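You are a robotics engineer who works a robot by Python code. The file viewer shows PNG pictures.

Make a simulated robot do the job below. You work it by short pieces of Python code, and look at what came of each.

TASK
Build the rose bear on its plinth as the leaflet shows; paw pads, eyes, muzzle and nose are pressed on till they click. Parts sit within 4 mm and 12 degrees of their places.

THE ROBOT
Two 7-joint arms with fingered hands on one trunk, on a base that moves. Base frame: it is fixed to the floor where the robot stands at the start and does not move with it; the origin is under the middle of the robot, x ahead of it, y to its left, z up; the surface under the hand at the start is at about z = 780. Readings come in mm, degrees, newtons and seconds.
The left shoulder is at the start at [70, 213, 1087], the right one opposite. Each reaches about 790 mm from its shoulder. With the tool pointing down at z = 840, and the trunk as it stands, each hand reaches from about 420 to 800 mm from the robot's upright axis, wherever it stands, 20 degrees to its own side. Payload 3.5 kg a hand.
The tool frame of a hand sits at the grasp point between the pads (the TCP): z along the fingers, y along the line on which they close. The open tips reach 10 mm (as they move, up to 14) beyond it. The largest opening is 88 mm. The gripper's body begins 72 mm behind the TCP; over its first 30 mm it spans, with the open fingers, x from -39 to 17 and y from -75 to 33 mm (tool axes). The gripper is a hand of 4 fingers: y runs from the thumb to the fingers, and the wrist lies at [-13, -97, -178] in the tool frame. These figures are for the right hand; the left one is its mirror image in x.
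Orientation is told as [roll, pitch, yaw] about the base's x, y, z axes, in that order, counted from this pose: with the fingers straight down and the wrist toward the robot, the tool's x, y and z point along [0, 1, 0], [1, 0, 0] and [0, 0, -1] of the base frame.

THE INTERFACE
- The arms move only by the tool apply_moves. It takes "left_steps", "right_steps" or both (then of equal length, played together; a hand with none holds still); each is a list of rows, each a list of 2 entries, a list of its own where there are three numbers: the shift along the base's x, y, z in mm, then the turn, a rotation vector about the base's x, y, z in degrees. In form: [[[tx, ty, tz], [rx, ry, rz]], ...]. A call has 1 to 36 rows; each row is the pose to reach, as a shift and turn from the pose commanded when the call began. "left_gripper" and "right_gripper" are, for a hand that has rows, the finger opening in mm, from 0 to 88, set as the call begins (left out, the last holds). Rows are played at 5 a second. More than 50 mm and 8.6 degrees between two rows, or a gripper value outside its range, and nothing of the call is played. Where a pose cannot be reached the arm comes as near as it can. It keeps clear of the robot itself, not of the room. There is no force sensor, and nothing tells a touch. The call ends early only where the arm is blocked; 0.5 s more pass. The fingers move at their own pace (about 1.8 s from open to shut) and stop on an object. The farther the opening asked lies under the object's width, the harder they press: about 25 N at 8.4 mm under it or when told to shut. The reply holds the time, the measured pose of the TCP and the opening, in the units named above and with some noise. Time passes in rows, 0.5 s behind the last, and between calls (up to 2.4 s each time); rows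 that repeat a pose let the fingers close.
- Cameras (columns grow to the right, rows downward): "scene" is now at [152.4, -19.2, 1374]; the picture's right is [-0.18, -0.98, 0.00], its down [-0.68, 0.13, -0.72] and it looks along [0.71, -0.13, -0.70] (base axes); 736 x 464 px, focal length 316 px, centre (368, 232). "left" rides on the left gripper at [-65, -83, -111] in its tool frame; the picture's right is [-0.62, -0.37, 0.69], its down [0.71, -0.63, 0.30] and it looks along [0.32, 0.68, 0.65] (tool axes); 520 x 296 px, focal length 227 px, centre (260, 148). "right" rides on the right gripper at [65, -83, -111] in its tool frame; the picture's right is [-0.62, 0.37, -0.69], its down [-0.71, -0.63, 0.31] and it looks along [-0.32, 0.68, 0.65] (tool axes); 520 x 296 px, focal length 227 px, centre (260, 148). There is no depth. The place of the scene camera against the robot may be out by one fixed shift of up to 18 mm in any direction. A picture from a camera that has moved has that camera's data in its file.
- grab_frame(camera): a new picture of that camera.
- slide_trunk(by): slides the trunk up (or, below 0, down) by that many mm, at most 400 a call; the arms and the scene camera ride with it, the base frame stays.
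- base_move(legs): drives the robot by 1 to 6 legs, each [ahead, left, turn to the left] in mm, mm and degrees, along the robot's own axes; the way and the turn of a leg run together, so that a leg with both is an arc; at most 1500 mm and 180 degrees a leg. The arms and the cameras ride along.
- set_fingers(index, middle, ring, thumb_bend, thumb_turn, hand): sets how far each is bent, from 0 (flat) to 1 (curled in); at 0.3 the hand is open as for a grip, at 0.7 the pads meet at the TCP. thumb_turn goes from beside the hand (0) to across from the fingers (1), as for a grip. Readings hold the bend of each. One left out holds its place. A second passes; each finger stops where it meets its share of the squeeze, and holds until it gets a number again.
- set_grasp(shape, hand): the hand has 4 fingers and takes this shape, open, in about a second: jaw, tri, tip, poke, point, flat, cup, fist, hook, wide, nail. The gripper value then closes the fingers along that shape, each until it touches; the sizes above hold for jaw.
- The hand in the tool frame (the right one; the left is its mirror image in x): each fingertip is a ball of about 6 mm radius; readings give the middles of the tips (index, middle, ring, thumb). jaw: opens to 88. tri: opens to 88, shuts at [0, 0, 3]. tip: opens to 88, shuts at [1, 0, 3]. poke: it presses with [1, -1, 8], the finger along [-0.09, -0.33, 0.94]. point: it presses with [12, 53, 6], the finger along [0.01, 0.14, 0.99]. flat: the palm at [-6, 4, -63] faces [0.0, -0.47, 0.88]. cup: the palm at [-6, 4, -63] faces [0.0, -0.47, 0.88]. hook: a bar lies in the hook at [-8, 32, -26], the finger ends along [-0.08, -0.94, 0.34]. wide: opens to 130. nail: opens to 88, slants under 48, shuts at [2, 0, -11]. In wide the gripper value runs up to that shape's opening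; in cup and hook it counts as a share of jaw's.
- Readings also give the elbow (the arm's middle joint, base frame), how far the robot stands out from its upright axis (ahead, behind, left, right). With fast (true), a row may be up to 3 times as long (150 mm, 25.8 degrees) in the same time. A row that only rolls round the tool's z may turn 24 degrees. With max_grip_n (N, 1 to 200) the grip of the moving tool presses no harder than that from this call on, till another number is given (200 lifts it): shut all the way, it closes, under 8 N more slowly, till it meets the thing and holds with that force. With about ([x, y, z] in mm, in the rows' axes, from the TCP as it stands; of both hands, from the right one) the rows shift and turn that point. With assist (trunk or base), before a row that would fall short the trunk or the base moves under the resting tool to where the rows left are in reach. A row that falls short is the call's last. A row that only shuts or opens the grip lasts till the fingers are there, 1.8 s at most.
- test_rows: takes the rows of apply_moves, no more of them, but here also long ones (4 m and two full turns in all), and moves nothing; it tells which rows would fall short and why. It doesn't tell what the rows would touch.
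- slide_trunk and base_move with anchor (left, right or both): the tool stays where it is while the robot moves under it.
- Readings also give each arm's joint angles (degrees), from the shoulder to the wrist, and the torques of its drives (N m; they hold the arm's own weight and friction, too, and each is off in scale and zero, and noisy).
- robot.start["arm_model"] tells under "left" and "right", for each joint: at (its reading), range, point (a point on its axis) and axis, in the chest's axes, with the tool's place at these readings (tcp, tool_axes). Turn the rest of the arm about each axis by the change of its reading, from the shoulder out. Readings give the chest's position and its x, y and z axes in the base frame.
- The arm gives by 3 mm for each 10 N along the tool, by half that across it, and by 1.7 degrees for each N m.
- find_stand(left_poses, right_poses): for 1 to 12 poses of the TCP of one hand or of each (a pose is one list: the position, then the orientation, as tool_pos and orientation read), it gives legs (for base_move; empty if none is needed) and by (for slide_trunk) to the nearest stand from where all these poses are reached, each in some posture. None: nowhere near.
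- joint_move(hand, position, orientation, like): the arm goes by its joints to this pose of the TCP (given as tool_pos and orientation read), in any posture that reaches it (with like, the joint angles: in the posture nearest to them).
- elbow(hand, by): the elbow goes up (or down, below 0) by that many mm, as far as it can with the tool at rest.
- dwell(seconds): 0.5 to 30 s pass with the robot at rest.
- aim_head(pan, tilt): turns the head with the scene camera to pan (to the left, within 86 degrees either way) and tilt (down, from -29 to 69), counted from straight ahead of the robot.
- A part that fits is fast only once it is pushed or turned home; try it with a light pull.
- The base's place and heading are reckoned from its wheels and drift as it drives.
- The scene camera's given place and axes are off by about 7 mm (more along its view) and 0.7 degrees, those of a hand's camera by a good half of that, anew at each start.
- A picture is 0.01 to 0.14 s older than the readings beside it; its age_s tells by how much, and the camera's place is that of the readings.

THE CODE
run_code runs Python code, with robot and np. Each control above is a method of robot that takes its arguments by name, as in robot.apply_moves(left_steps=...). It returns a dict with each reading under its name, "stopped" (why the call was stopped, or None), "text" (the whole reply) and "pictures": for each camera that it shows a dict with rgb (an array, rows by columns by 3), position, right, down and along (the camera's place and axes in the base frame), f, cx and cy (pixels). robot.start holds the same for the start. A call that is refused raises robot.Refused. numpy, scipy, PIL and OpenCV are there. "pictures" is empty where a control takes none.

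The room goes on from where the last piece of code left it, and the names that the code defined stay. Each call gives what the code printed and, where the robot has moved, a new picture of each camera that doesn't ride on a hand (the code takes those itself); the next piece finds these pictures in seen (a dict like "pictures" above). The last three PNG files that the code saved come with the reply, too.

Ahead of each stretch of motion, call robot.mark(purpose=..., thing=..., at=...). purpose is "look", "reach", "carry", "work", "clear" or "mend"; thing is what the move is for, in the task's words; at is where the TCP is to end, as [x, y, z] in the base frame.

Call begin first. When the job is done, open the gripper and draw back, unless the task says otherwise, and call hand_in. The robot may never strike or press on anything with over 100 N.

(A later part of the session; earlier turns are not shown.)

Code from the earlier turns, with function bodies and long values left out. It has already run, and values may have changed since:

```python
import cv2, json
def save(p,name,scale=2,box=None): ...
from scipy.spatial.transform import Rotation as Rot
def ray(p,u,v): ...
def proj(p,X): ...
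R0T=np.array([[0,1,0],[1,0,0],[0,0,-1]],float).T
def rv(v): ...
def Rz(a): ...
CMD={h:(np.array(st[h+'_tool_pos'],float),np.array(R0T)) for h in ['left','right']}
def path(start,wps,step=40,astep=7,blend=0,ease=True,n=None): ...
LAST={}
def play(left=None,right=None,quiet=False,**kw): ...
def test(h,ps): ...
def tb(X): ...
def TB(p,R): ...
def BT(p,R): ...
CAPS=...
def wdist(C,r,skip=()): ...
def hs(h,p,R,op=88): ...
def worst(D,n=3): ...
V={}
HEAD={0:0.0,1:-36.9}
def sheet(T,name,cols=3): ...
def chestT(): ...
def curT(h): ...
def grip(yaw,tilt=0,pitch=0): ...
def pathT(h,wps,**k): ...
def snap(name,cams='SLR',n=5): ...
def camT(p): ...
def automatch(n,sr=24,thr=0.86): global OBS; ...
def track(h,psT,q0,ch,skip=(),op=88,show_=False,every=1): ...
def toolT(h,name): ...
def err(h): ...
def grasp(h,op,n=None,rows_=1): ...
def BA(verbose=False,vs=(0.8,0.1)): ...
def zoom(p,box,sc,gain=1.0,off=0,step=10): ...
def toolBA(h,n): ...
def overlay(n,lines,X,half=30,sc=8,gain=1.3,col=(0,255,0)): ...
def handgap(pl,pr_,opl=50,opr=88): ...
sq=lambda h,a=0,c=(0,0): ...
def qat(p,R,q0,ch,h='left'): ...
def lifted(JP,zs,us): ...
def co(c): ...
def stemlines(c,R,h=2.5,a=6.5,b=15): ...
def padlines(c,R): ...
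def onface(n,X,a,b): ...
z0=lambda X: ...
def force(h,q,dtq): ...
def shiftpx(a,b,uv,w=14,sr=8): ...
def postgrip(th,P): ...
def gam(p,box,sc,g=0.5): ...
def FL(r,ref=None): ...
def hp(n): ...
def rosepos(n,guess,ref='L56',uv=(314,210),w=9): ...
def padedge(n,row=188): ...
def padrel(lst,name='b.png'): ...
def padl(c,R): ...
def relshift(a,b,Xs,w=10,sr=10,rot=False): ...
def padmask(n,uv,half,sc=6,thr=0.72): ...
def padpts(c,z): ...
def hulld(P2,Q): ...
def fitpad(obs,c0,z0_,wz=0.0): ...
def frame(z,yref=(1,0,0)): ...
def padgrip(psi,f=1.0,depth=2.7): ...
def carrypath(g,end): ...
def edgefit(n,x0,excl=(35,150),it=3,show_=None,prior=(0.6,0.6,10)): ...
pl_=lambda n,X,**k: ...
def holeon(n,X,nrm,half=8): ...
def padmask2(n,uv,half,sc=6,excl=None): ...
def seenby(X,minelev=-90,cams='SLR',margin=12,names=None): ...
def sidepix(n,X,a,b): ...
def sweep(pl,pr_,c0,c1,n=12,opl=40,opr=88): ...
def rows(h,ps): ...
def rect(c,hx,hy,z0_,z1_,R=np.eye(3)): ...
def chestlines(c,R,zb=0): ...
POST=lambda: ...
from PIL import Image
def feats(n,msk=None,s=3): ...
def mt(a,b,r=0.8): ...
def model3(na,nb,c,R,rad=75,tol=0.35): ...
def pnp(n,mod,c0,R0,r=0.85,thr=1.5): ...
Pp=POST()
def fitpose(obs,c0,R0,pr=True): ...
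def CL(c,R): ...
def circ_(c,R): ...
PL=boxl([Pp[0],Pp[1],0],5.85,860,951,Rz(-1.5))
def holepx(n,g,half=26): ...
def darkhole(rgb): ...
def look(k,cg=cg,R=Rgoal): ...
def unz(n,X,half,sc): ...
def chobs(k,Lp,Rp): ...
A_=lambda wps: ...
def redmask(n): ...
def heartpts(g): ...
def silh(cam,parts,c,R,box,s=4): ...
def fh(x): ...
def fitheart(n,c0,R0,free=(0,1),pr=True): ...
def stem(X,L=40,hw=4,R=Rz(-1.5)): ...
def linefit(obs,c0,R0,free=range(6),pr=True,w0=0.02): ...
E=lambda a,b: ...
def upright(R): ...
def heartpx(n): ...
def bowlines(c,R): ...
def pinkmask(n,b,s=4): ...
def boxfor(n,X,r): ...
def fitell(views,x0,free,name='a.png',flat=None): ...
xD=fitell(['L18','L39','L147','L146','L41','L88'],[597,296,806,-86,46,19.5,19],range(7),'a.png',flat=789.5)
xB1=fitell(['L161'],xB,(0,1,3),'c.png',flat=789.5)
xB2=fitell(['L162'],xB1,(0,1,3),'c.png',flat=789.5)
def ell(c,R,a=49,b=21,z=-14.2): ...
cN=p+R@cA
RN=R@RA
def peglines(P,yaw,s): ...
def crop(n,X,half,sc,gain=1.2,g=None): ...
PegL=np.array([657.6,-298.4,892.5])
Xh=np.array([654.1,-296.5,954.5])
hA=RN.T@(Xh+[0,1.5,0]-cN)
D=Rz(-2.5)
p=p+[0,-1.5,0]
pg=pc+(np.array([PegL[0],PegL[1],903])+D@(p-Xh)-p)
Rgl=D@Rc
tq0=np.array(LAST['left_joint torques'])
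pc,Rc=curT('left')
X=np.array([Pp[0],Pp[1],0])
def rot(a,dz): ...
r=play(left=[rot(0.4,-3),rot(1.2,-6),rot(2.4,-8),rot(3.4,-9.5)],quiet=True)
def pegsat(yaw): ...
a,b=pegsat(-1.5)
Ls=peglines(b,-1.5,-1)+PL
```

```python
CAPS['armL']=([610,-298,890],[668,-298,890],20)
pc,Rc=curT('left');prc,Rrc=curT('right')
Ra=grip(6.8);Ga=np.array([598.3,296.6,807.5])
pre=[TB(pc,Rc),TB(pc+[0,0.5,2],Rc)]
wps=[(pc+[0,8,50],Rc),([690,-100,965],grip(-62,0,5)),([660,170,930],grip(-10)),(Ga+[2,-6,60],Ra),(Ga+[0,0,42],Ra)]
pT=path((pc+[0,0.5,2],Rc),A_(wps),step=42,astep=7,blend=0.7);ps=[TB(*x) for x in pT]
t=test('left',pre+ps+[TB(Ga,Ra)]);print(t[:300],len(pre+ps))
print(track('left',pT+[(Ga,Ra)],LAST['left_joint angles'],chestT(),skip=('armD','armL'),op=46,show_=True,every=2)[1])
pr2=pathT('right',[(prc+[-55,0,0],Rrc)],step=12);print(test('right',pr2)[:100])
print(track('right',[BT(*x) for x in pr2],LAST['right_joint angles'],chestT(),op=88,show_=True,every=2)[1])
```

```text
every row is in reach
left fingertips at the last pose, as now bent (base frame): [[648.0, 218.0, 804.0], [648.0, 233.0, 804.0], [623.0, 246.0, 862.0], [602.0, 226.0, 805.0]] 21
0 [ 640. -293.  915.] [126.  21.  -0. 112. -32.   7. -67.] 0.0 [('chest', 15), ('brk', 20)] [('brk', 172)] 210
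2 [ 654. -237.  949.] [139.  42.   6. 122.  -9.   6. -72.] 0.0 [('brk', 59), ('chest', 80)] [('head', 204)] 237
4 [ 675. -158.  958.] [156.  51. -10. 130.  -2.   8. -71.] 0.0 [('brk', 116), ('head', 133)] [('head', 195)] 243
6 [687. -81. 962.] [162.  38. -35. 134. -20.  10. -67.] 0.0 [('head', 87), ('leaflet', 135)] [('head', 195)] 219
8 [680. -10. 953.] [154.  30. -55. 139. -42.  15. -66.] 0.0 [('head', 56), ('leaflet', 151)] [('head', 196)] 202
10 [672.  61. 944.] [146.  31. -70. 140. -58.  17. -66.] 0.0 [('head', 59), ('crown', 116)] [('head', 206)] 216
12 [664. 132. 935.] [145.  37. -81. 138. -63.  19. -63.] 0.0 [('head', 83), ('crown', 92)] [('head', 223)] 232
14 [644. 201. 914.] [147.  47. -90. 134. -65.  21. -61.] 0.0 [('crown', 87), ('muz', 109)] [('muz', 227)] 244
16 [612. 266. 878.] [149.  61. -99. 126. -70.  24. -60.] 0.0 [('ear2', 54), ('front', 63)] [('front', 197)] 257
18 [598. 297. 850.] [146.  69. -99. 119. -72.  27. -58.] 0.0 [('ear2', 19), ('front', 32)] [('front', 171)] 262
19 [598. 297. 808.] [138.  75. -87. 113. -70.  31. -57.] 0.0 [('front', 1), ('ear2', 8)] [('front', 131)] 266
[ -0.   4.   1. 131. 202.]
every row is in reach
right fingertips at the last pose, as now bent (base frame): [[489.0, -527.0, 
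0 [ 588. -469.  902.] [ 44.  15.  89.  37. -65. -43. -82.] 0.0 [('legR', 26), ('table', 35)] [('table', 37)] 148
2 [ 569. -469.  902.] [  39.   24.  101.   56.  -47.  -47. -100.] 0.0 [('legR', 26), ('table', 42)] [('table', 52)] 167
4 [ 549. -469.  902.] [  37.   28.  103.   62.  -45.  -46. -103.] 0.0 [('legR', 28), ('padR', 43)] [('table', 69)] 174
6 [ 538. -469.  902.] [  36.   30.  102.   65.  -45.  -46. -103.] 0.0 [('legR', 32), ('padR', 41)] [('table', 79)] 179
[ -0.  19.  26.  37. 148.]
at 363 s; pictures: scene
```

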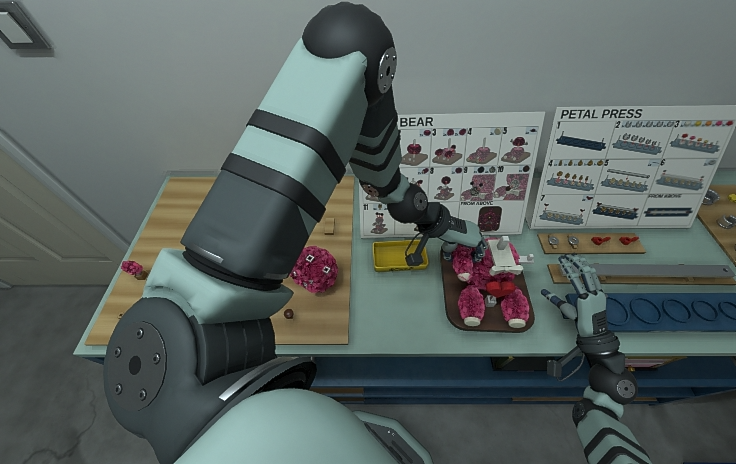

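```python
robot.mark(purpose='clear',thing='arm',at=tb(pc+[0,8,50]).round().tolist())
r=play(left=pre+ps[:2],left_gripper=43,quiet=True)
robot.mark(purpose='reach',thing='second arm',at=tb(Ga).round().tolist())
r=play(left=ps[2:],right=pr2,left_gripper=48)
snap('169','SLR',5);automatch('R169');automatch('S169');BA()
xD1=fitell(['L169'],xD,(0,1,3),'c.png',flat=789.5)
p,R=toolT('left','L169');print(p,curT('left')[0])
save(V['R169'],'a.png',3)
Image.fromarray(zoom(V['S169'],(420,210,580,340),6,1.3)).save('b.png')
```

```text
left pos [626.4 224.8 847.9] rpy [-0.1, -0.2, 0.2] err [-1.44  0.23 -1.6 ] [-0.1  -0.2   0.06] open 47.2 
  q [153.0, 68.9, -103.1, 119.2, -70.4, 26.0, -58.6] elb [597.0, 161.8, 1261.2] tq [-0.98, -12.44, -2.95, 0.17, -0.64, 0.23, 0.07]
right pos [ 476.9 -530.2  900.5] rpy [24.5, -76.9, -11.7] err [-2.44 -1.39 -1.74] [-0.08  0.19  0.34] open 86.1 
  q [44.8, 27.0, 78.9, 54.5, -69.9, -36.1, -84.3] elb [91.5, -501.9, 988.1] tq [10.4, 1.51, 3.32, 2.07, -1.2, 0.21, -0.04]
  t 369.3 chest [160.6, -93.8, 1188.4] base [160.3, -89.3, -48.4]
R169 63 59 shift px [ 0.1  -0.56]
S169 215 215 shift px [ 0.31 -0.01]
[595.32 297.75 803.73 -82.04  48.99  21.01  20.57]
[597.99 297.46 848.61] [598.43 296.67 849.5 ]
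at 369 s; pictures: scene, c.png, a.png, b.png
```

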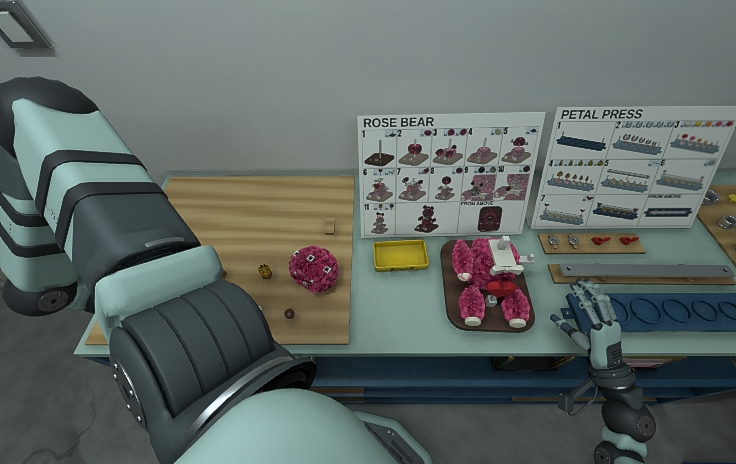

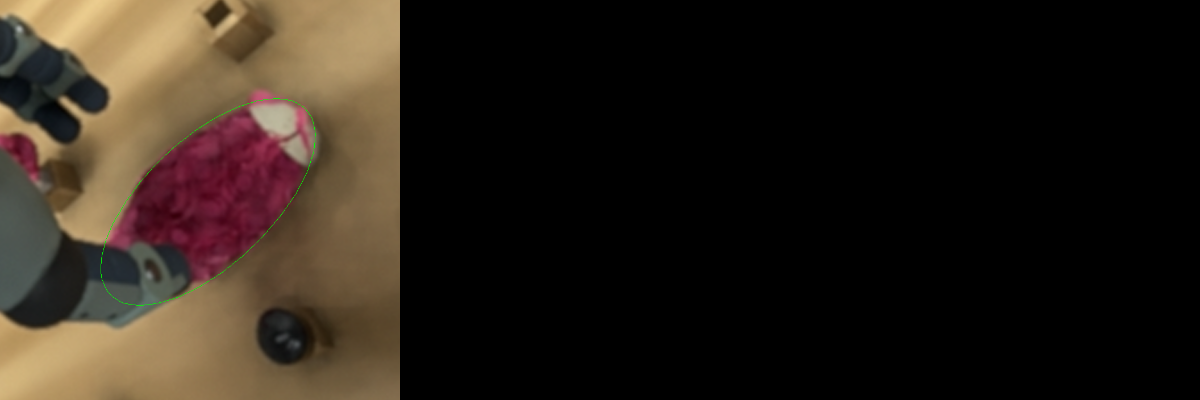

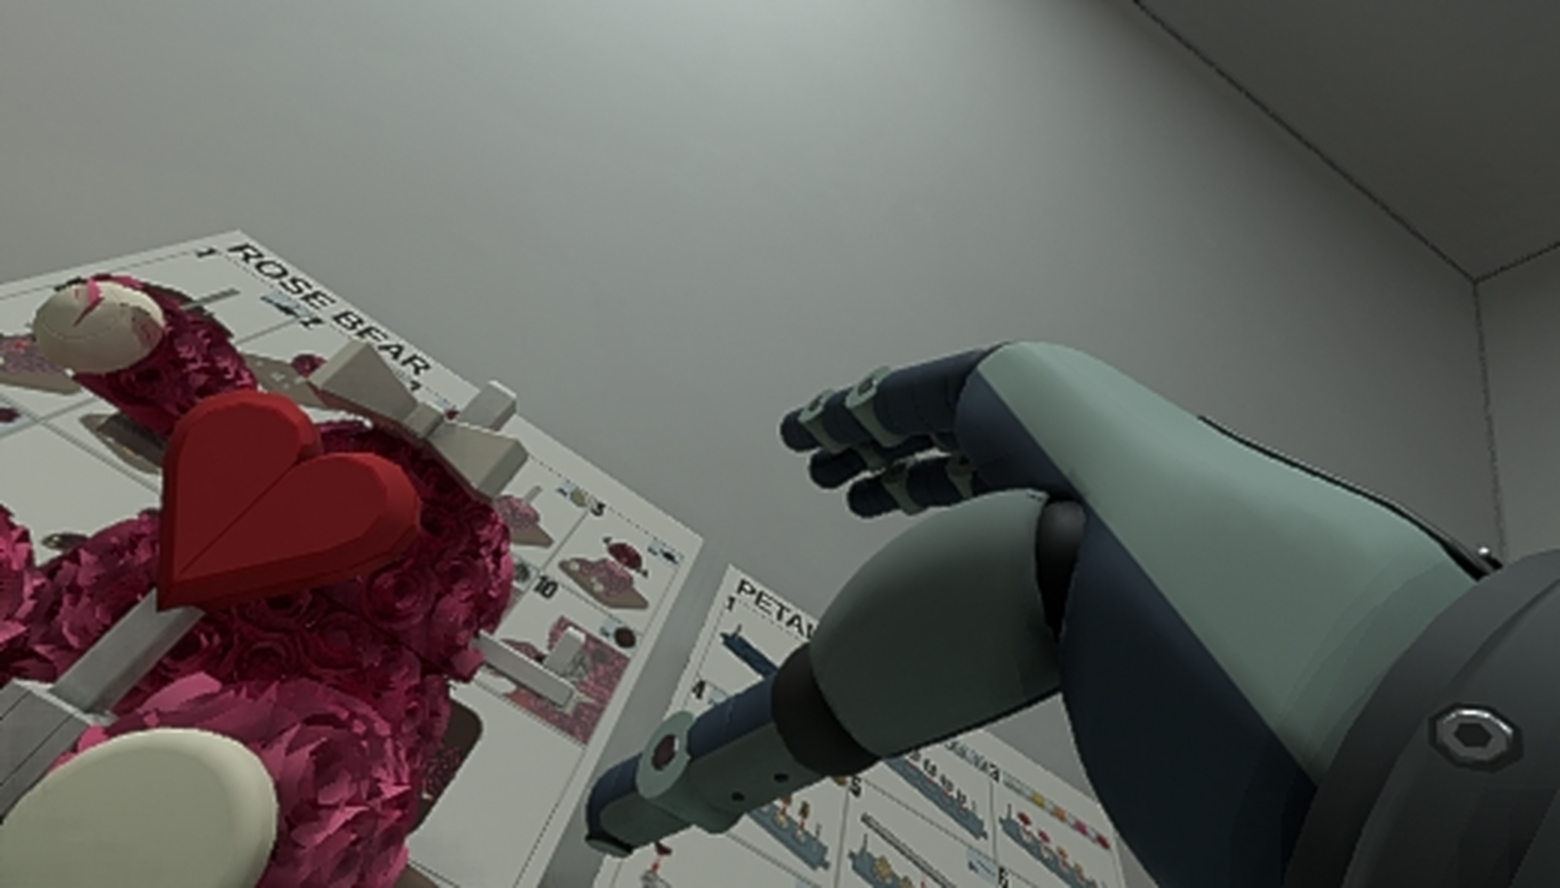

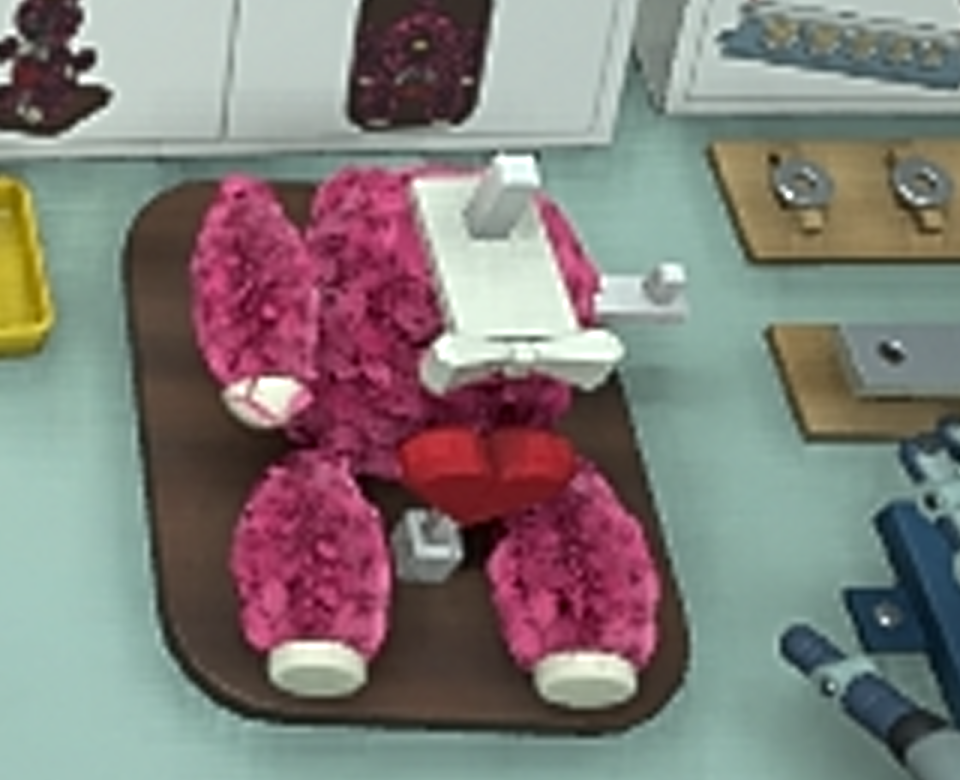

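```python
Ra=grip(7.3);Ga=np.array([598.0,296.6,808.0])
r=play(left=pathT('left',[(Ga,Ra)],step=15))
snap('170','L',5)
xD2=fitell(['L170'],xD1,(0,1,3),'c.png',flat=789.5)
p,R=toolT('left','L170');print(p,R.T@(xD2[:3]-p),r['left_fingertips'])
Image.fromarray(zoom(V['L170'],(200,100,400,290),5,1.3)).save('a.png')
```

```text
left pos [627.9 225.8 807.6] rpy [0.0, -0.1, 0.8] err [ 0.49  1.25 -0.4 ] [ 0.   -0.1   0.15] open 47.2 
  q [151.2, 75.3, -96.8, 114.0, -66.6, 29.8, -57.7] elb [595.9, 174.2, 1229.3] tq [-0.72, -11.81, -2.73, 0.05, -0.61, 0.26, 0.13]
  t 370.6 chest [160.6, -92.7, 1186.4] base [160.3, -89.3, -48.4]
[592.53 297.79 803.73 -78.18  48.99  21.01  20.57]
[596.07 297.05 807.76] [ 1.2  -3.42  4.03] [[-6.7, 30.5, 3.1], [7.9, 30.4, 2.8], [20.6, -5.8, -46.8], [-0.4, -31.1, 1.9]]
at 371 s; pictures: scene, c.png, a.png
```

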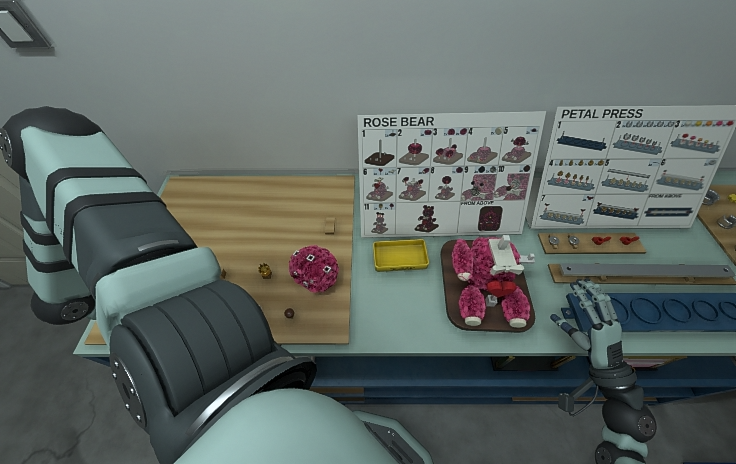

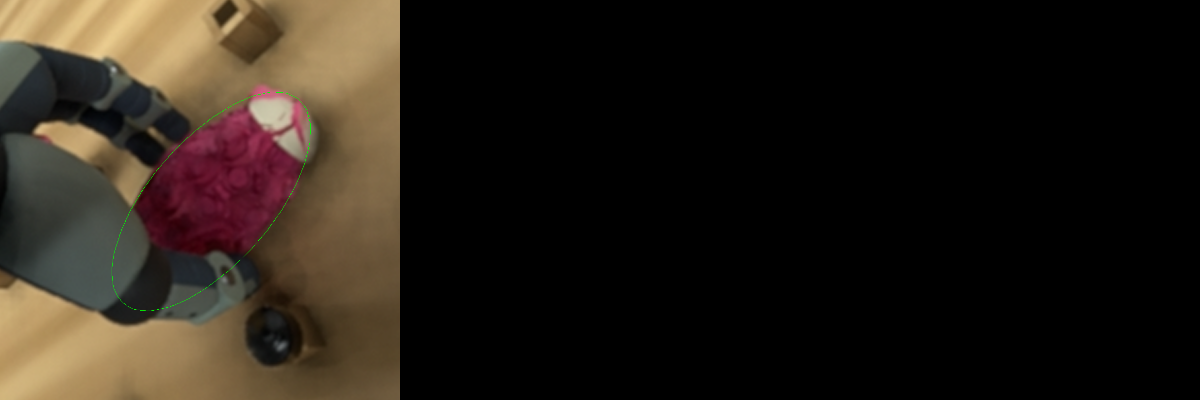

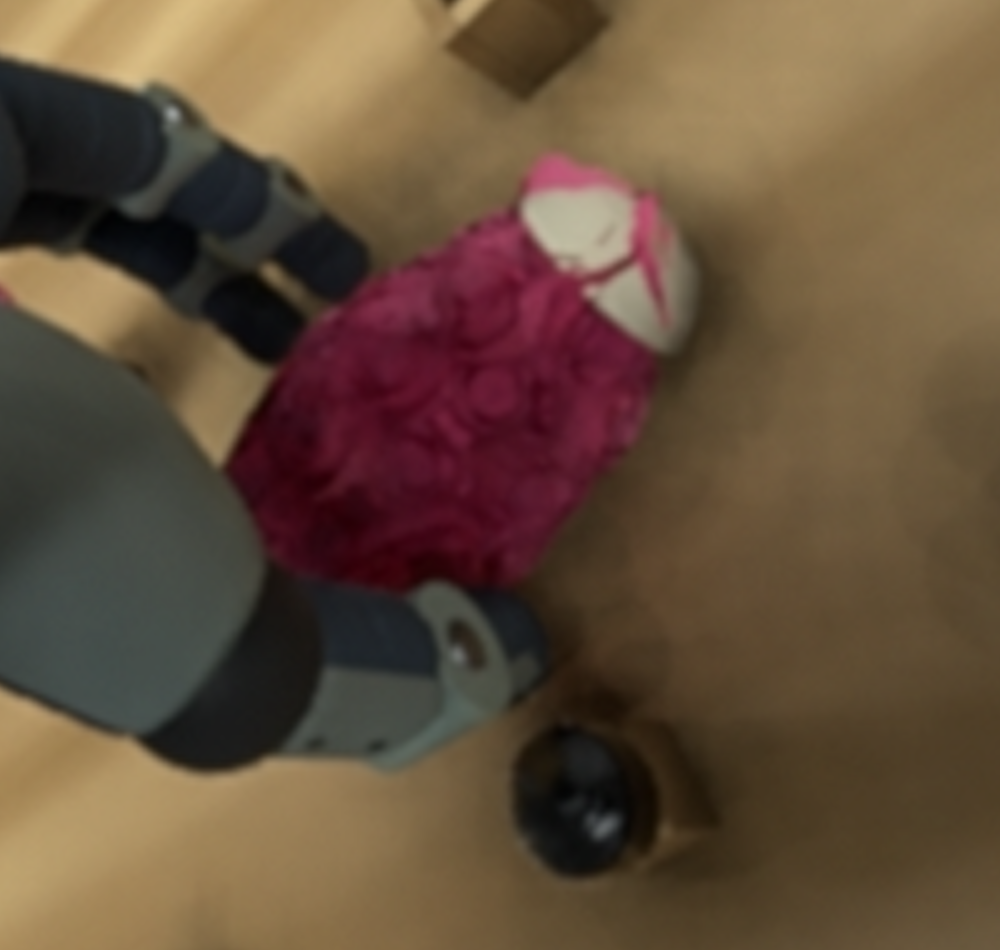

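```python
r=grasp('left',0,12)
snap('171','L',6)
for uv in ((322,146),(298,178),(280,204),(322,184)): print(uv,shiftpx('L170','L171',uv,9,10))
def dense_fit(nref,cref,Rref,n,c0,R0,axes=(47,19.5,19.5),step=1.2,pr=True,extra=None):
    """photometric fit of an ellipsoidal part: texture from nref"""
    ca,cb_=camT(V[nref]),camT(V[n]);g=np.random.default_rng(0).normal(size=(9000,3));g/=np.linalg.norm(g,axis=1)[:,None];P=g*axes;N=g/axes;N/=np.linalg.norm(N,axis=1)[:,None]
    def prep(nm):
        f=V[nm]['rgb'].astype(np.float32)+4;ok=((f[...,0]>f[...,1]*1.0)&(f[...,2]>f[...,1]*0.8)).astype(np.uint8);ok=cv2.erode(ok,np.ones((3,3)))
        L=np.log(f[...,0]);C=np.log(f[...,1]/f[...,0]);w=ok.astype(np.float32);bl=lambda a,s:cv2.GaussianBlur(a*w,(0,0),s)/(cv2.GaussianBlur(w,(0,0),s)+1e-3)
        return np.dstack([bl(L,0.8)-bl(L,5),0.6*(bl(C,0.8)-bl(C,8))]),ok
    Ia,oa=prep(nref);Ib,ob=prep(n)
    def samp(I,uv): return cv2.remap(I,(uv[:,0]-0.5).astype(np.float32)[None],(uv[:,1]-0.5).astype(np.float32)[None],cv2.INTER_CUBIC if I.dtype==np.float32 else cv2.INTER_NEAREST)[0]
    def vis_(cam,c,R): d=cam['position']-(c+P@R.T);return ((N@R.T)*d).sum(1)/np.linalg.norm(d,axis=1)>0.3
    ua=proj(ca,cref+P@Rref.T);ub=proj(cb_,c0+P@R0.T);k=vis_(ca,cref,Rref)&vis_(cb_,c0,R0)&(samp(oa,ua)>0)&(samp(ob,ub)>0)&(P[:,2]>-10);P=P[k];A=samp(Ia,ua[k])
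    f=lambda x:(samp(Ib,proj(cb_,c0+x[:3]+P@(rv(x[3:])@R0).T))-A).ravel()
    x=np.zeros(6);W_=np.array([.05,.05,.05,.02,.02,.02]) if extra is None else np.array(extra)
    for it in range(25):
        e=f(x);J=np.array([(f(x+d)-f(x-d))/0.4 for d in np.eye(6)*0.2]).T;w=1/np.sqrt(1+(e/0.06)**2)
        x=x-np.linalg.solve((J.T*w)@J+np.diag(W_**2),(J.T*w)@e+W_**2*x)
    if pr: print(n,len(P),'dx',x.round(1),'ncc',np.corrcoef(A.ravel(),A.ravel()+f(x))[0,1].round(2))
    return c0+x[:3],rv(x[3:])@R0
for n0,x_ in (('L162',xB2),('L161',xB1)):
  for n in ('L169','L170','L171'):
    cD,RD=dense_fit(n0,x_[:3],Rz(x_[3]),n,np.array([595.5,297.5,803.7]),Rz(-82.5),extra=[.05,.05,3,2,2,.02]);p,R=toolT('left',n);print('   ',cD.round(1),R.T@(cD-p),Rot.from_matrix(RD).as_euler('ZYX',degrees=True))
```

```text
open 33.8 tips [[-7.0, 21.7, 3.6], [8.0, 22.1, 2.7], [20.6, -5.8, -46.8], [-0.1, -25.1, 2.7]] bend [0.55, 0.55, 0.96, 0.54, 1.0] t 371.7
(322, 146) (array([-0.88, -1.7 ], dtype=float32), 0.95)
(298, 178) (array([-0.36, -1.51], dtype=float32), 0.7)
(280, 204) (array([ 1.79, -4.86], dtype=float32), 0.51)
(322, 184) (array([ 0.45, -0.72], dtype=float32), 0.62)
L169 1816 dx [-0.2  0.7  0.  -0.   0.   0.3] ncc 0.49
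    [595.3 298.2 803.7] [ 1.1  -2.71 44.9 ] [-82.21  -0.02  -0.01]
L170 1928 dx [ 0.4  0.7 -0.  -0.  -0.  -2.6] ncc 0.61
    [595.9 298.2 803.7] [1.2  0.02 4.07] [-85.14  -0.05   0.02]
L171 1825 dx [ 1.6  0.5 -0.  -0.  -0.  -2. ] ncc 0.57
    [597.1 298.  803.7] [0.95 1.25 4.47] [-84.52  -0.04   0.04]
L169 2140 dx [ 0.7  0.7 -0.  -0.   0.  -0.7] ncc 0.69
    [596.2 298.2 803.7] [ 1.02 -1.8  44.91] [-83.23  -0.01  -0.  ]
L170 2063 dx [-0.2  0.6 -0.1 -0.  -0.  -1.2] ncc 0.57
    [595.3 298.1 803.6] [ 1.2  -0.66  4.11] [-83.71  -0.04   0.03]
L171 2010 dx [ 1.1  0.6 -0.1 -0.  -0.1 -1. ] ncc 0.57
    [596.6 298.1 803.6] [1.02 0.85 4.5 ] [-83.53  -0.03   0.05]
at 372 s; pictures: scene
```

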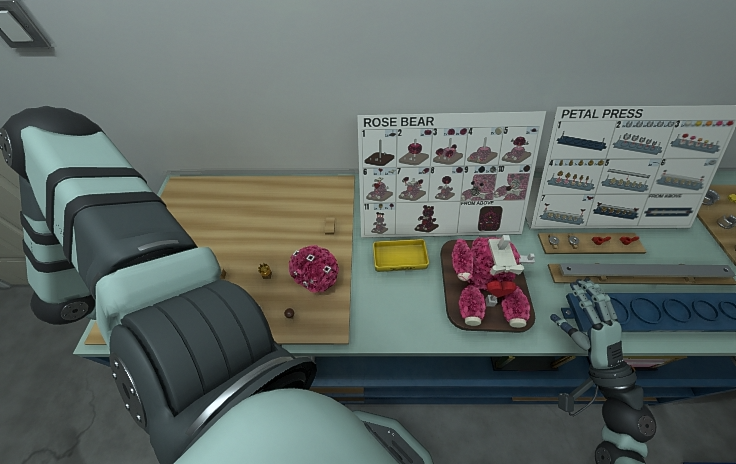

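```python
CAPS.pop('armD')
p,R=toolT('left','L171');cA=np.array([1.0,0.9,4.4]);RA=R.T@Rz(-84);hA=np.array([-15.0,0.1,-14.2])
PegR=pegsat(-2.0)[1];Rarm=Rz(178);Rgl=Rarm@RA.T;pg=np.array([PegR[0],PegR[1],930])-Rarm@hA-Rgl@cA+[1,0,0]
print(PegR,pg,Rot.from_matrix(Rgl@R0T.T).as_euler('ZYX',degrees=True))
robot.mark(purpose='carry',thing='second arm',at=tb(pg-[0,0,54]).round().tolist())
wps=[(Ga+[0,0,55],Ra),([655,170,930],grip(-8)),([700,-60,975],grip(-50)),([650,-330,1000],Rgl),(pg+[0,8,42],Rgl),(pg,Rgl)]
pT=path(curT('left'),A_(wps),step=42,astep=6.5,blend=0.7);ps=[TB(*x) for x in pT]
t=test('left',ps);print(t[:230],len(ps));assert t.startswith('every')
print(track('left',pT[1:],LAST['left_joint angles'],chestT(),op=36)[1])
print([worst(wdist(np.array([p+R@cA+R@RA@[a,0,0] for a in (-30,0,30)]),np.array([16,21,16])),1)[0] for p,R in pT[1::2]])
print(min(handgap(x,CMD['right'],36,88) for x in ps))
```

```text
[ 648.54 -445.52  892.5 ] [ 633.57 -443.99  948.6 ] [-90.7    0.03  -0.1 ]
every row is in reach
left fingertips at the last pose, as now bent (base frame): [[566.0, -536.0, 945.0], [581.0, -538.0, 945.0], [598.0, -512.0, 995.0], [579.0, -490.0, 945.0]] 24
[ -0.   3.  28. 124. 140.]
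[('ear2', 33), ('crown', 68), ('head', 72), ('head', 46), ('head', 51), ('head', 82), ('head', 130), ('armL', 94), ('armL', 62), ('post', 19), ('post', 33), ('bowtie', 31)]
57.9439141174236
at 372 s; pictures: scene
```

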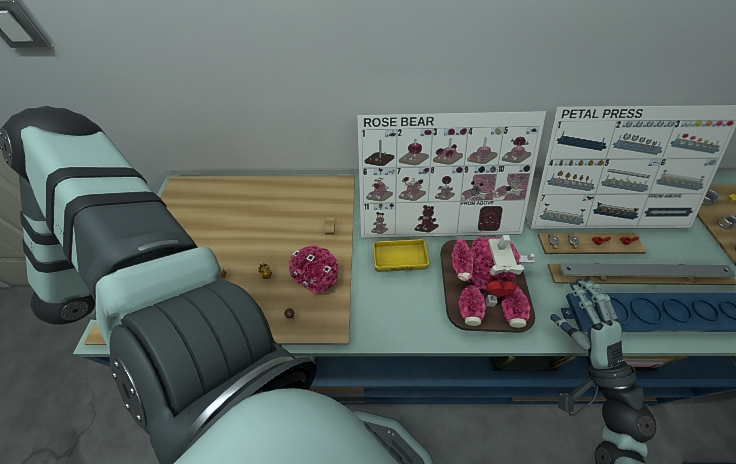

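```python
print(worst(wdist(*hs('left',pg-[0,0,54],Rgl,40)),4))
r=play(left=ps);print(r['left_fingertips'])
snap('172','SLR',8);automatch('R172');automatch('S172');BA()
for uv in ((322,146),(298,178),(280,204),(322,184)): print(uv,shiftpx('L171','L172',uv,9,10))
p,R=toolBA('left','L172');cN=p+R@cA;RN=R@RA;Xh=cN+RN@hA;print(Xh)
Ls=rect(Xh,4.2,4.2,0,0,RN)+peglines(PegR,-2,-1)
sheet([overlay('R172',Ls,(Xh+PegR)/2-[0,0,5],half=36,sc=12,gain=1.7),overlay('L172',Ls,PegR,half=36,sc=12,gain=1.3)],'a.png',2)
Image.fromarray(overlay('S172',Ls+PL,PegR+[0,20,20],half=36,sc=12,gain=1.3)).save('b.png')
```

```text
[('chest', 0), ('collar', 1), ('brk', 3), ('post', 9)]
left pos [ 577.1 -513.9  948.5] rpy [-0.1, 0.0, -97.0] err [ 0.16  1.27 -0.1 ] [-0.03  0.    0.35] open 31.6 
  q [123.6, -11.6, -2.3, 81.3, -30.4, -8.3, -24.2] elb [493.0, -236.5, 1323.7] tq [15.21, 2.71, -0.76, -4.07, -0.45, 0.35, 0.05]
  t 377.6 chest [160.1, -96.4, 1187.7] base [160.3, -89.3, -48.4]
[[-6.8, 20.6, 3.5], [7.9, 21.4, 3.3], [21.0, -3.4, -55.1], [0.6, -22.4, 2.4]]
R172 58 53 shift px [-0.8  -0.43]
S172 56 51 shift px [ 0.36 -0.03]
(322, 146) (array([-0.97, -0.53], dtype=float32), 0.85)
(298, 178) (array([1.06, 1.96], dtype=float32), 0.35)
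(280, 204) (array([-1.02, -0.64], dtype=float32), 0.81)
(322, 184) (array([-3.97, -2.59], dtype=float32), 0.63)
[ 648.91 -444.18  930.18]
at 378 s; pictures: scene, a.png, b.png
```

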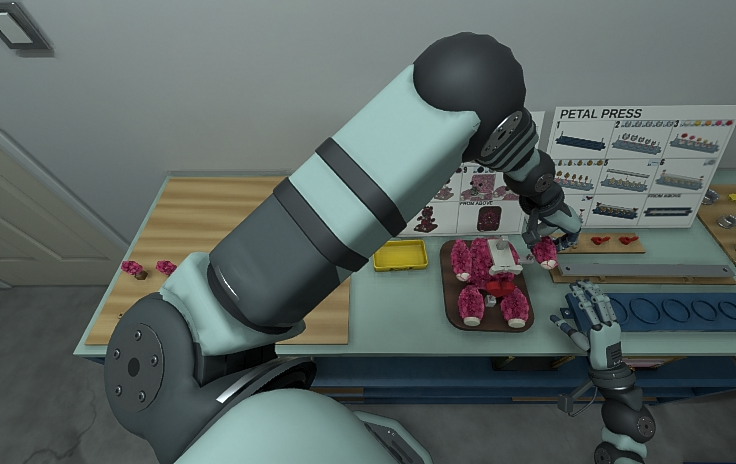

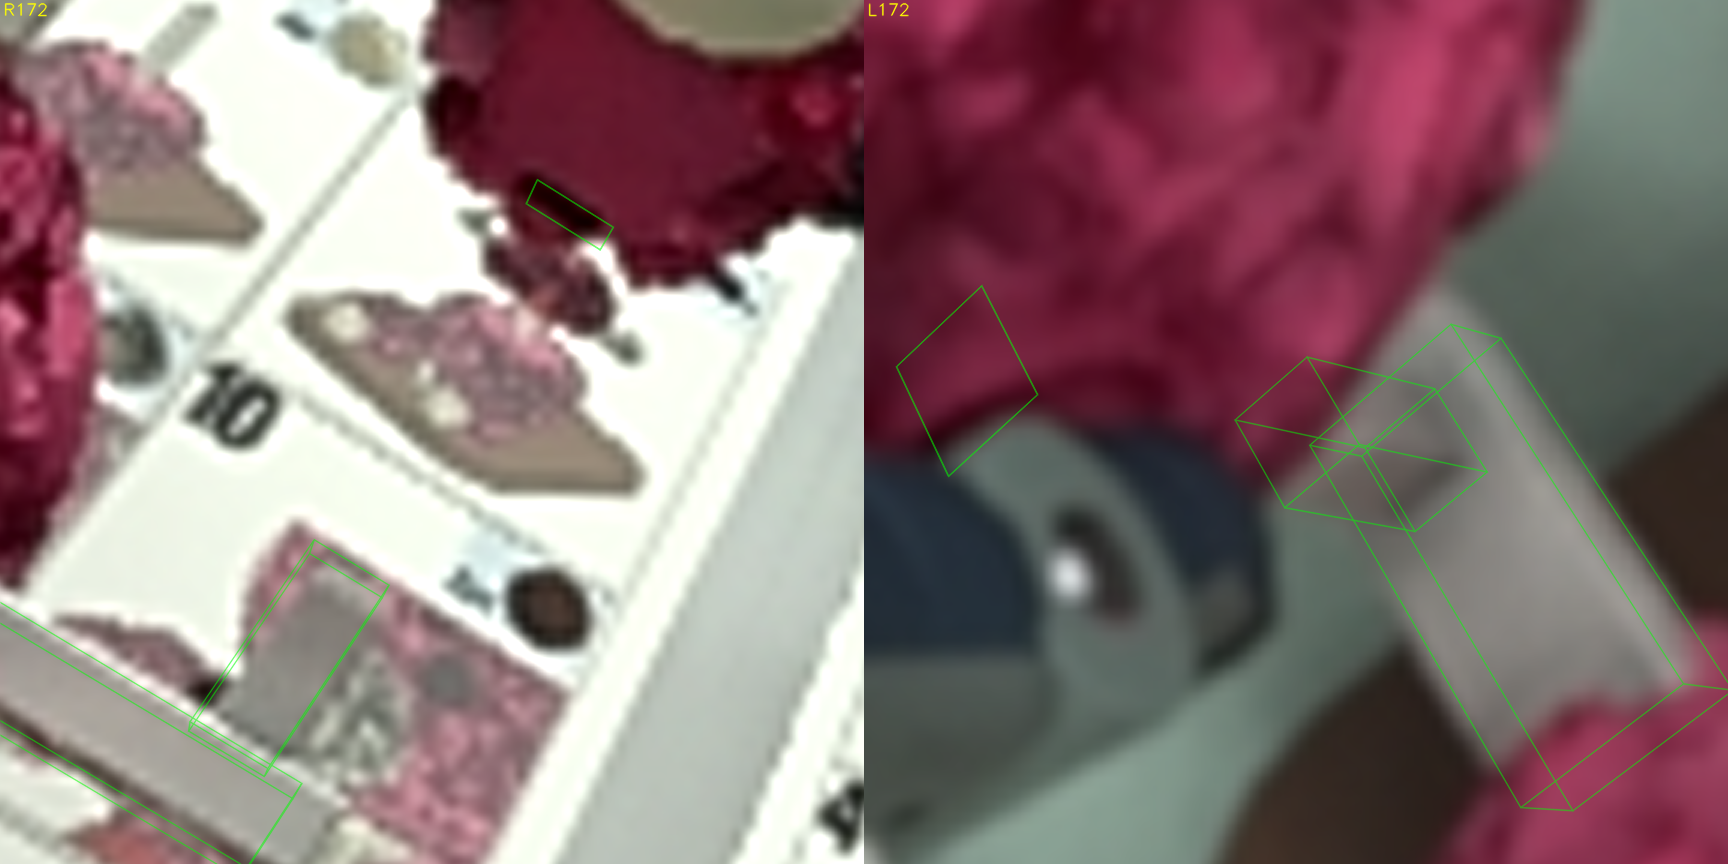

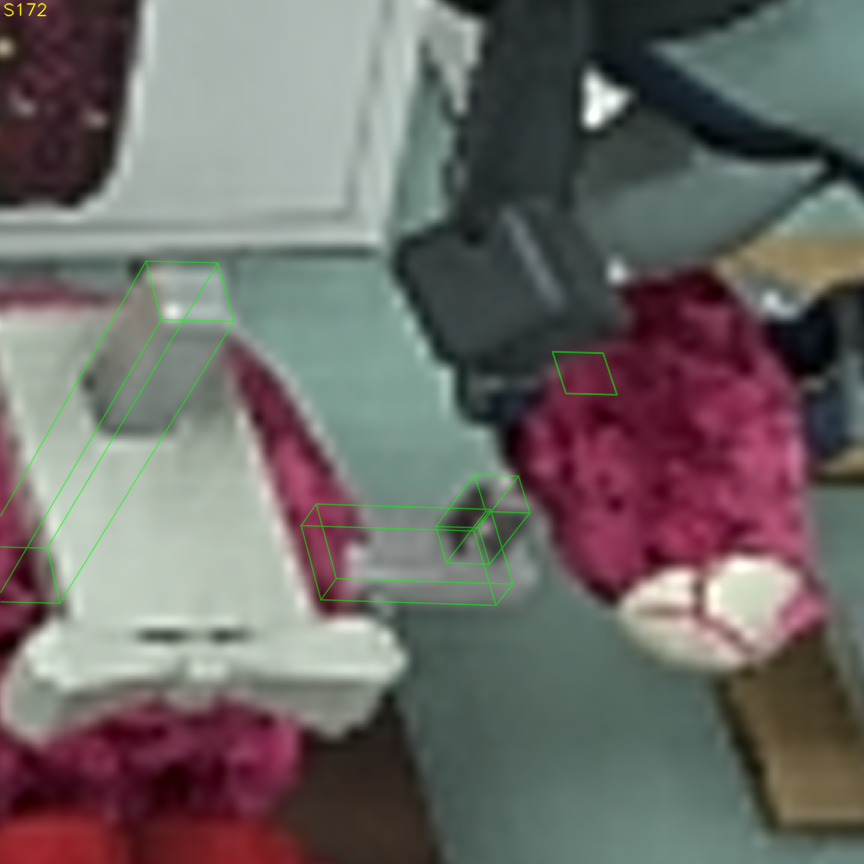

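```python
pc,Rc=curT('left');pc=pc+[0.5,-2.6,0];tq0=np.array(LAST['left_joint torques'])
r=play(left=[TB(pc+[0,0,-d],Rc) for d in (8,20,30,33)],quiet=True);tq0=np.array(r['left_joint torques'])
snap('173','LR',6);automatch('R173');BA()
p,R=toolBA('left','L173');cN=p+R@cA;RN=R@RA;Xh=cN+RN@hA;print(Xh)
Ls=rect(Xh,4.2,4.2,0,0,RN)+peglines(PegR,-2,-1)
sheet([overlay('R173',Ls,(Xh+PegR)/2,half=24,sc=18,gain=1.8),overlay('L173',Ls,PegR,half=36,sc=12,gain=1.3)],'a.png',2)
```

```text
R173 34 29 shift px [-0.85 -0.46]
[ 648.18 -445.61  895.13]
at 379 s; pictures: scene, a.png
```

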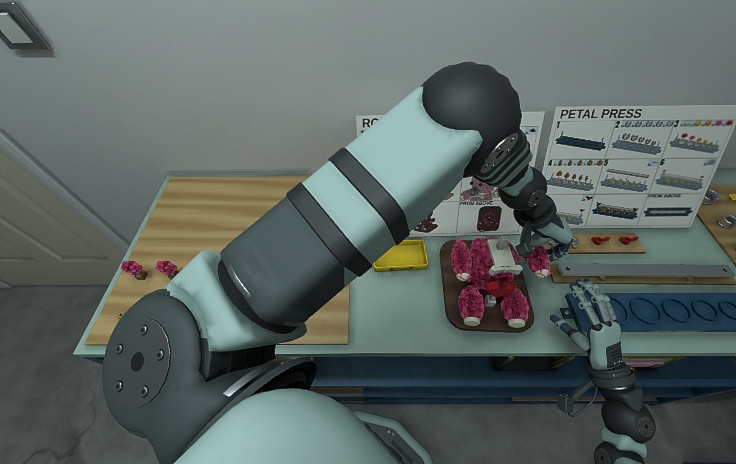

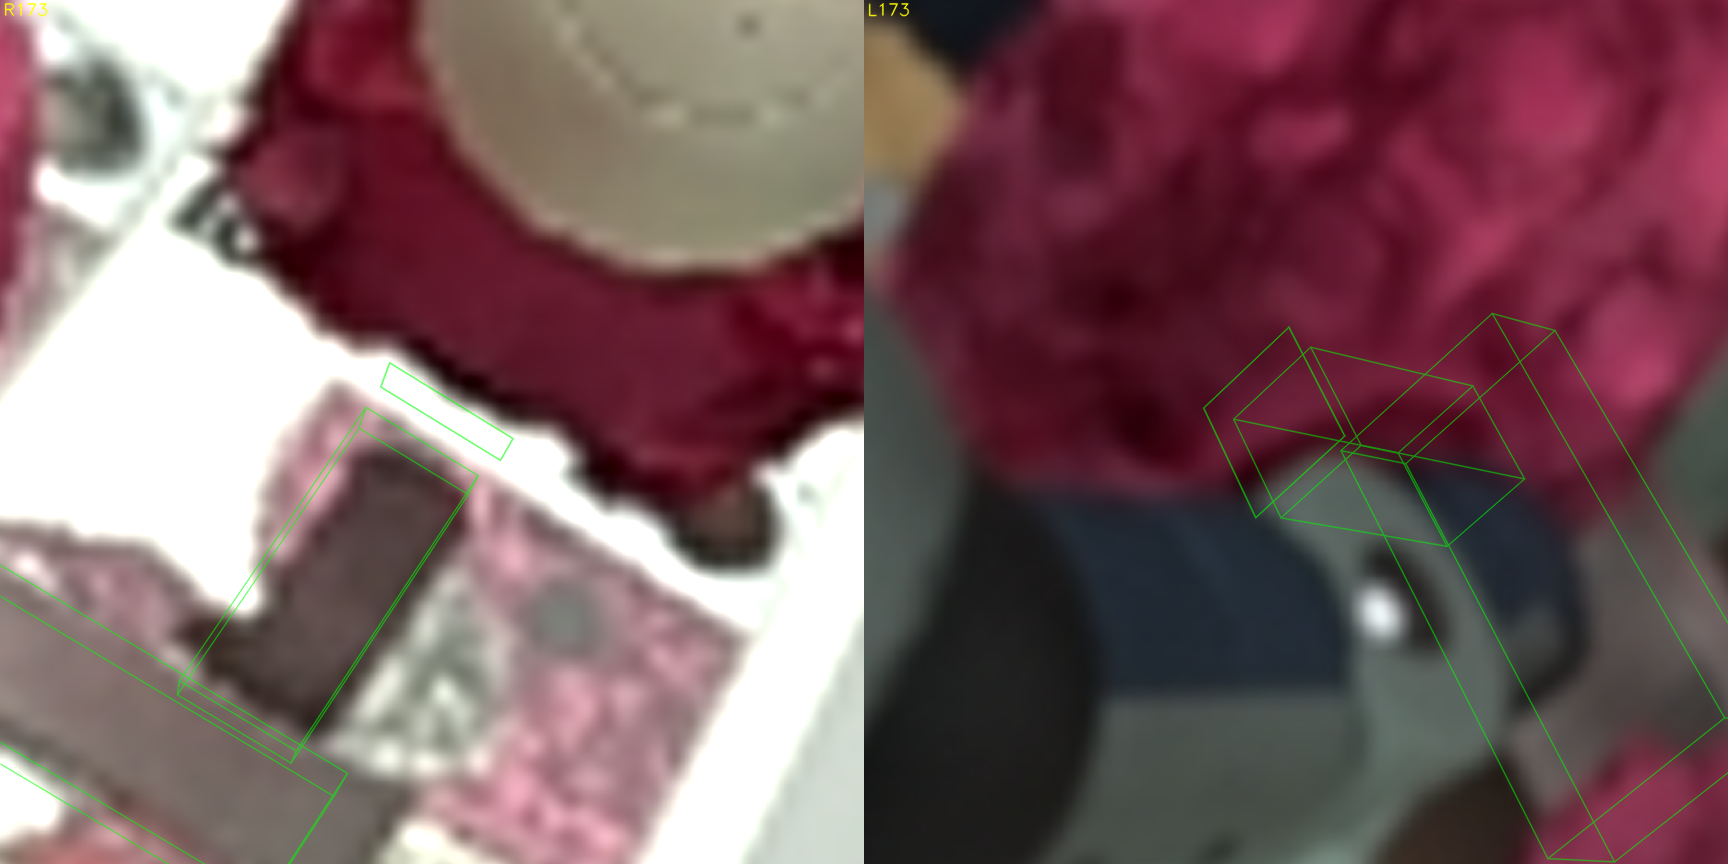

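```python
def pawc(n,g):
    b=(g[0]-26,g[1]-26,g[0]+26,g[1]+26);f=zoom(V[n],b,6).astype(float);m=((f[...,1]>f[...,0]*0.72)&(f[...,2]<f[...,1]*0.9)&(f[...,1]>45)).astype(np.uint8)
    m=cv2.morphologyEx(m,cv2.MORPH_CLOSE,np.ones((15,15)));n_,lab=cv2.connectedComponents(m);m=(lab==lab[156,156]).astype(np.uint8)
    c=max(cv2.findContours(m,cv2.RETR_EXTERNAL,cv2.CHAIN_APPROX_NONE)[0],key=len);h_=cv2.convexHull(c);M=cv2.moments(h_);return b[0]+M['m10']/M['m00']/6,b[1]+M['m01']/M['m00']/6,M['m00']/36
for n in ('172','173'):
    p,R=toolBA('left','L'+n);X=p+R@cA+R@RA@[40,0,0];g=proj(camT(V['R'+n]),X);u,v,a=pawc('R'+n,g);o,d=ray(camT(V['R'+n]),u,v);print(X,o+d*(X[0]-o[0])/d[0],a)
```

```text
[ 594.   -442.36  944.39] [ 594.   -441.31  943.28] 565.8333333333334
[ 593.23 -443.83  909.41] [ 593.23 -444.26  908.86] 694.4027777777778
at 379 s; pictures: none, as the robot has not moved
```

```python
pc,Rc=curT('left')
r=play(left=[TB(pc+[0.4,0,-d],Rc) for d in (3,6,9,11.5)],quiet=True);FL(r,tq0);print(r['left_fingertips'])
snap('174','LR',4);err('left')
for uv in ((322,146),(298,178),(280,204),(322,184)): print(uv,shiftpx('L173','L174',uv,9,10))
Image.fromarray(overlay('R174',peglines(PegR,-2,-1),PegR,half=30,sc=14,gain=1.8)).save('a.png')
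```

```text
F [-0.9  1.   0.7]
[[-7.3, 21.4, 4.6], [6.7, 20.9, 2.6], [21.7, -2.9, -54.6], [0.6, -22.4, 2.4]]
left at [ 633.44 -445.85  903.12] err [-1.13  0.78 -0.98] [0.06 0.03 0.19]
(322, 146) (array([-0.07, -0.12], dtype=float32), 0.99)
(298, 178) (array([ 0.11, -0.05], dtype=float32), 0.95)
(280, 204) (array([-0.03, -0.04], dtype=float32), 0.99)
(322, 184) (array([0.13, 0.14], dtype=float32), 0.98)
at 380 s; pictures: scene, a.png
```

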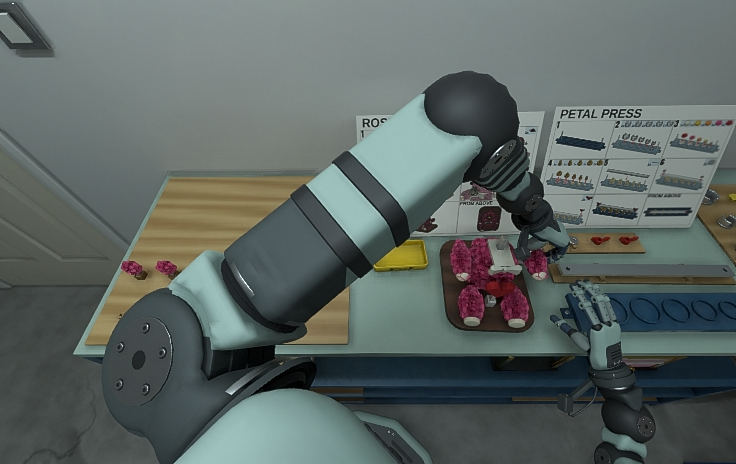

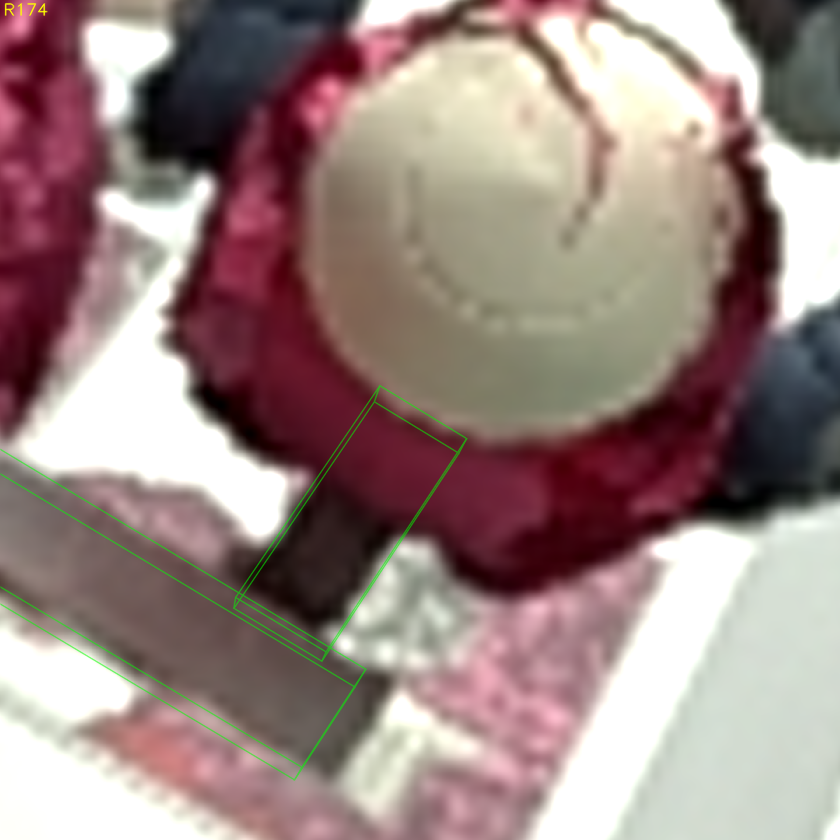

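```python
pc,Rc=curT('left')
r=play(left=[TB(pc+[0,0,-d],Rc) for d in (3.5,6.5,8.5)],quiet=True);FL(r,tq0);print(r['left_fingertips'])
snap('175','SLR',4);err('left')
for uv in ((322,146),(298,178),(280,204),(322,184)): print(uv,shiftpx('L173','L175',uv,9,10))
Image.fromarray(overlay('R175',peglines(PegR,-2,-1),PegR,half=30,sc=14,gain=1.8)).save('a.png')
print(seenby([646,22,840])[:30]);print(HEAD)
```

```text
F [-0.8  2.3  1. ]
[[-7.3, 21.4, 4.6], [6.7, 20.9, 2.6], [21.7, -2.9, -54.6], [0.6, -22.4, 2.4]]
left at [ 633.3  -444.25  894.52] err [-1.27  2.38 -1.08] [ 0.01 -0.09  0.2 ]
(322, 146) (array([0.27, 0.14], dtype=float32), 0.98)
(298, 178) (array([0.34, 0.02], dtype=float32), 0.91)
(280, 204) (array([ 0.  , -0.05], dtype=float32), 0.99)
(322, 184) (array([0.23, 0.06], dtype=float32), 0.87)
[('L147', 352, 24, -79), ('L148', 352, 24, -79), ('L149', 374, 32, -79), ('L146', 376, 31, -78), ('L17', 384, 29, -90), ('L0', 419, 47, -10), ('R0', 437, 48, 40), ('R52', 494, 8, 74), ('R70', 494, 8, 75), ('R51', 495, 8, 75), ('R53', 495, 8, 75), ('R57', 495, 9, 74), ('R67', 495, 9, 74), ('R68', 495, 8, 75), ('R69', 495, 8, 75), ('R71', 495, 8, 75), ('R76', 495, 8, 75), ('R80', 495, 8, 75), ('R56', 496, 8, 75), ('R75', 496, 9, 74), ('R77', 496, 8, 75), ('R88', 496, 8, 74), ('R98', 496, 8, 74), ('R49', 497, 8, 75), ('R50', 497, 8, 75), ('R58', 497, 9, 74), ('R59', 497, 8, 75), ('R61', 497, 8, 75), ('R62', 497, 8, 75), ('R63', 497, 8, 75)]
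{0: 0.0, 1: -36.9, 2: -48.7, 3: -20.0, 4: -20.2, 5: -20.0, 6: -48.4}
at 381 s; pictures: scene, a.png
```

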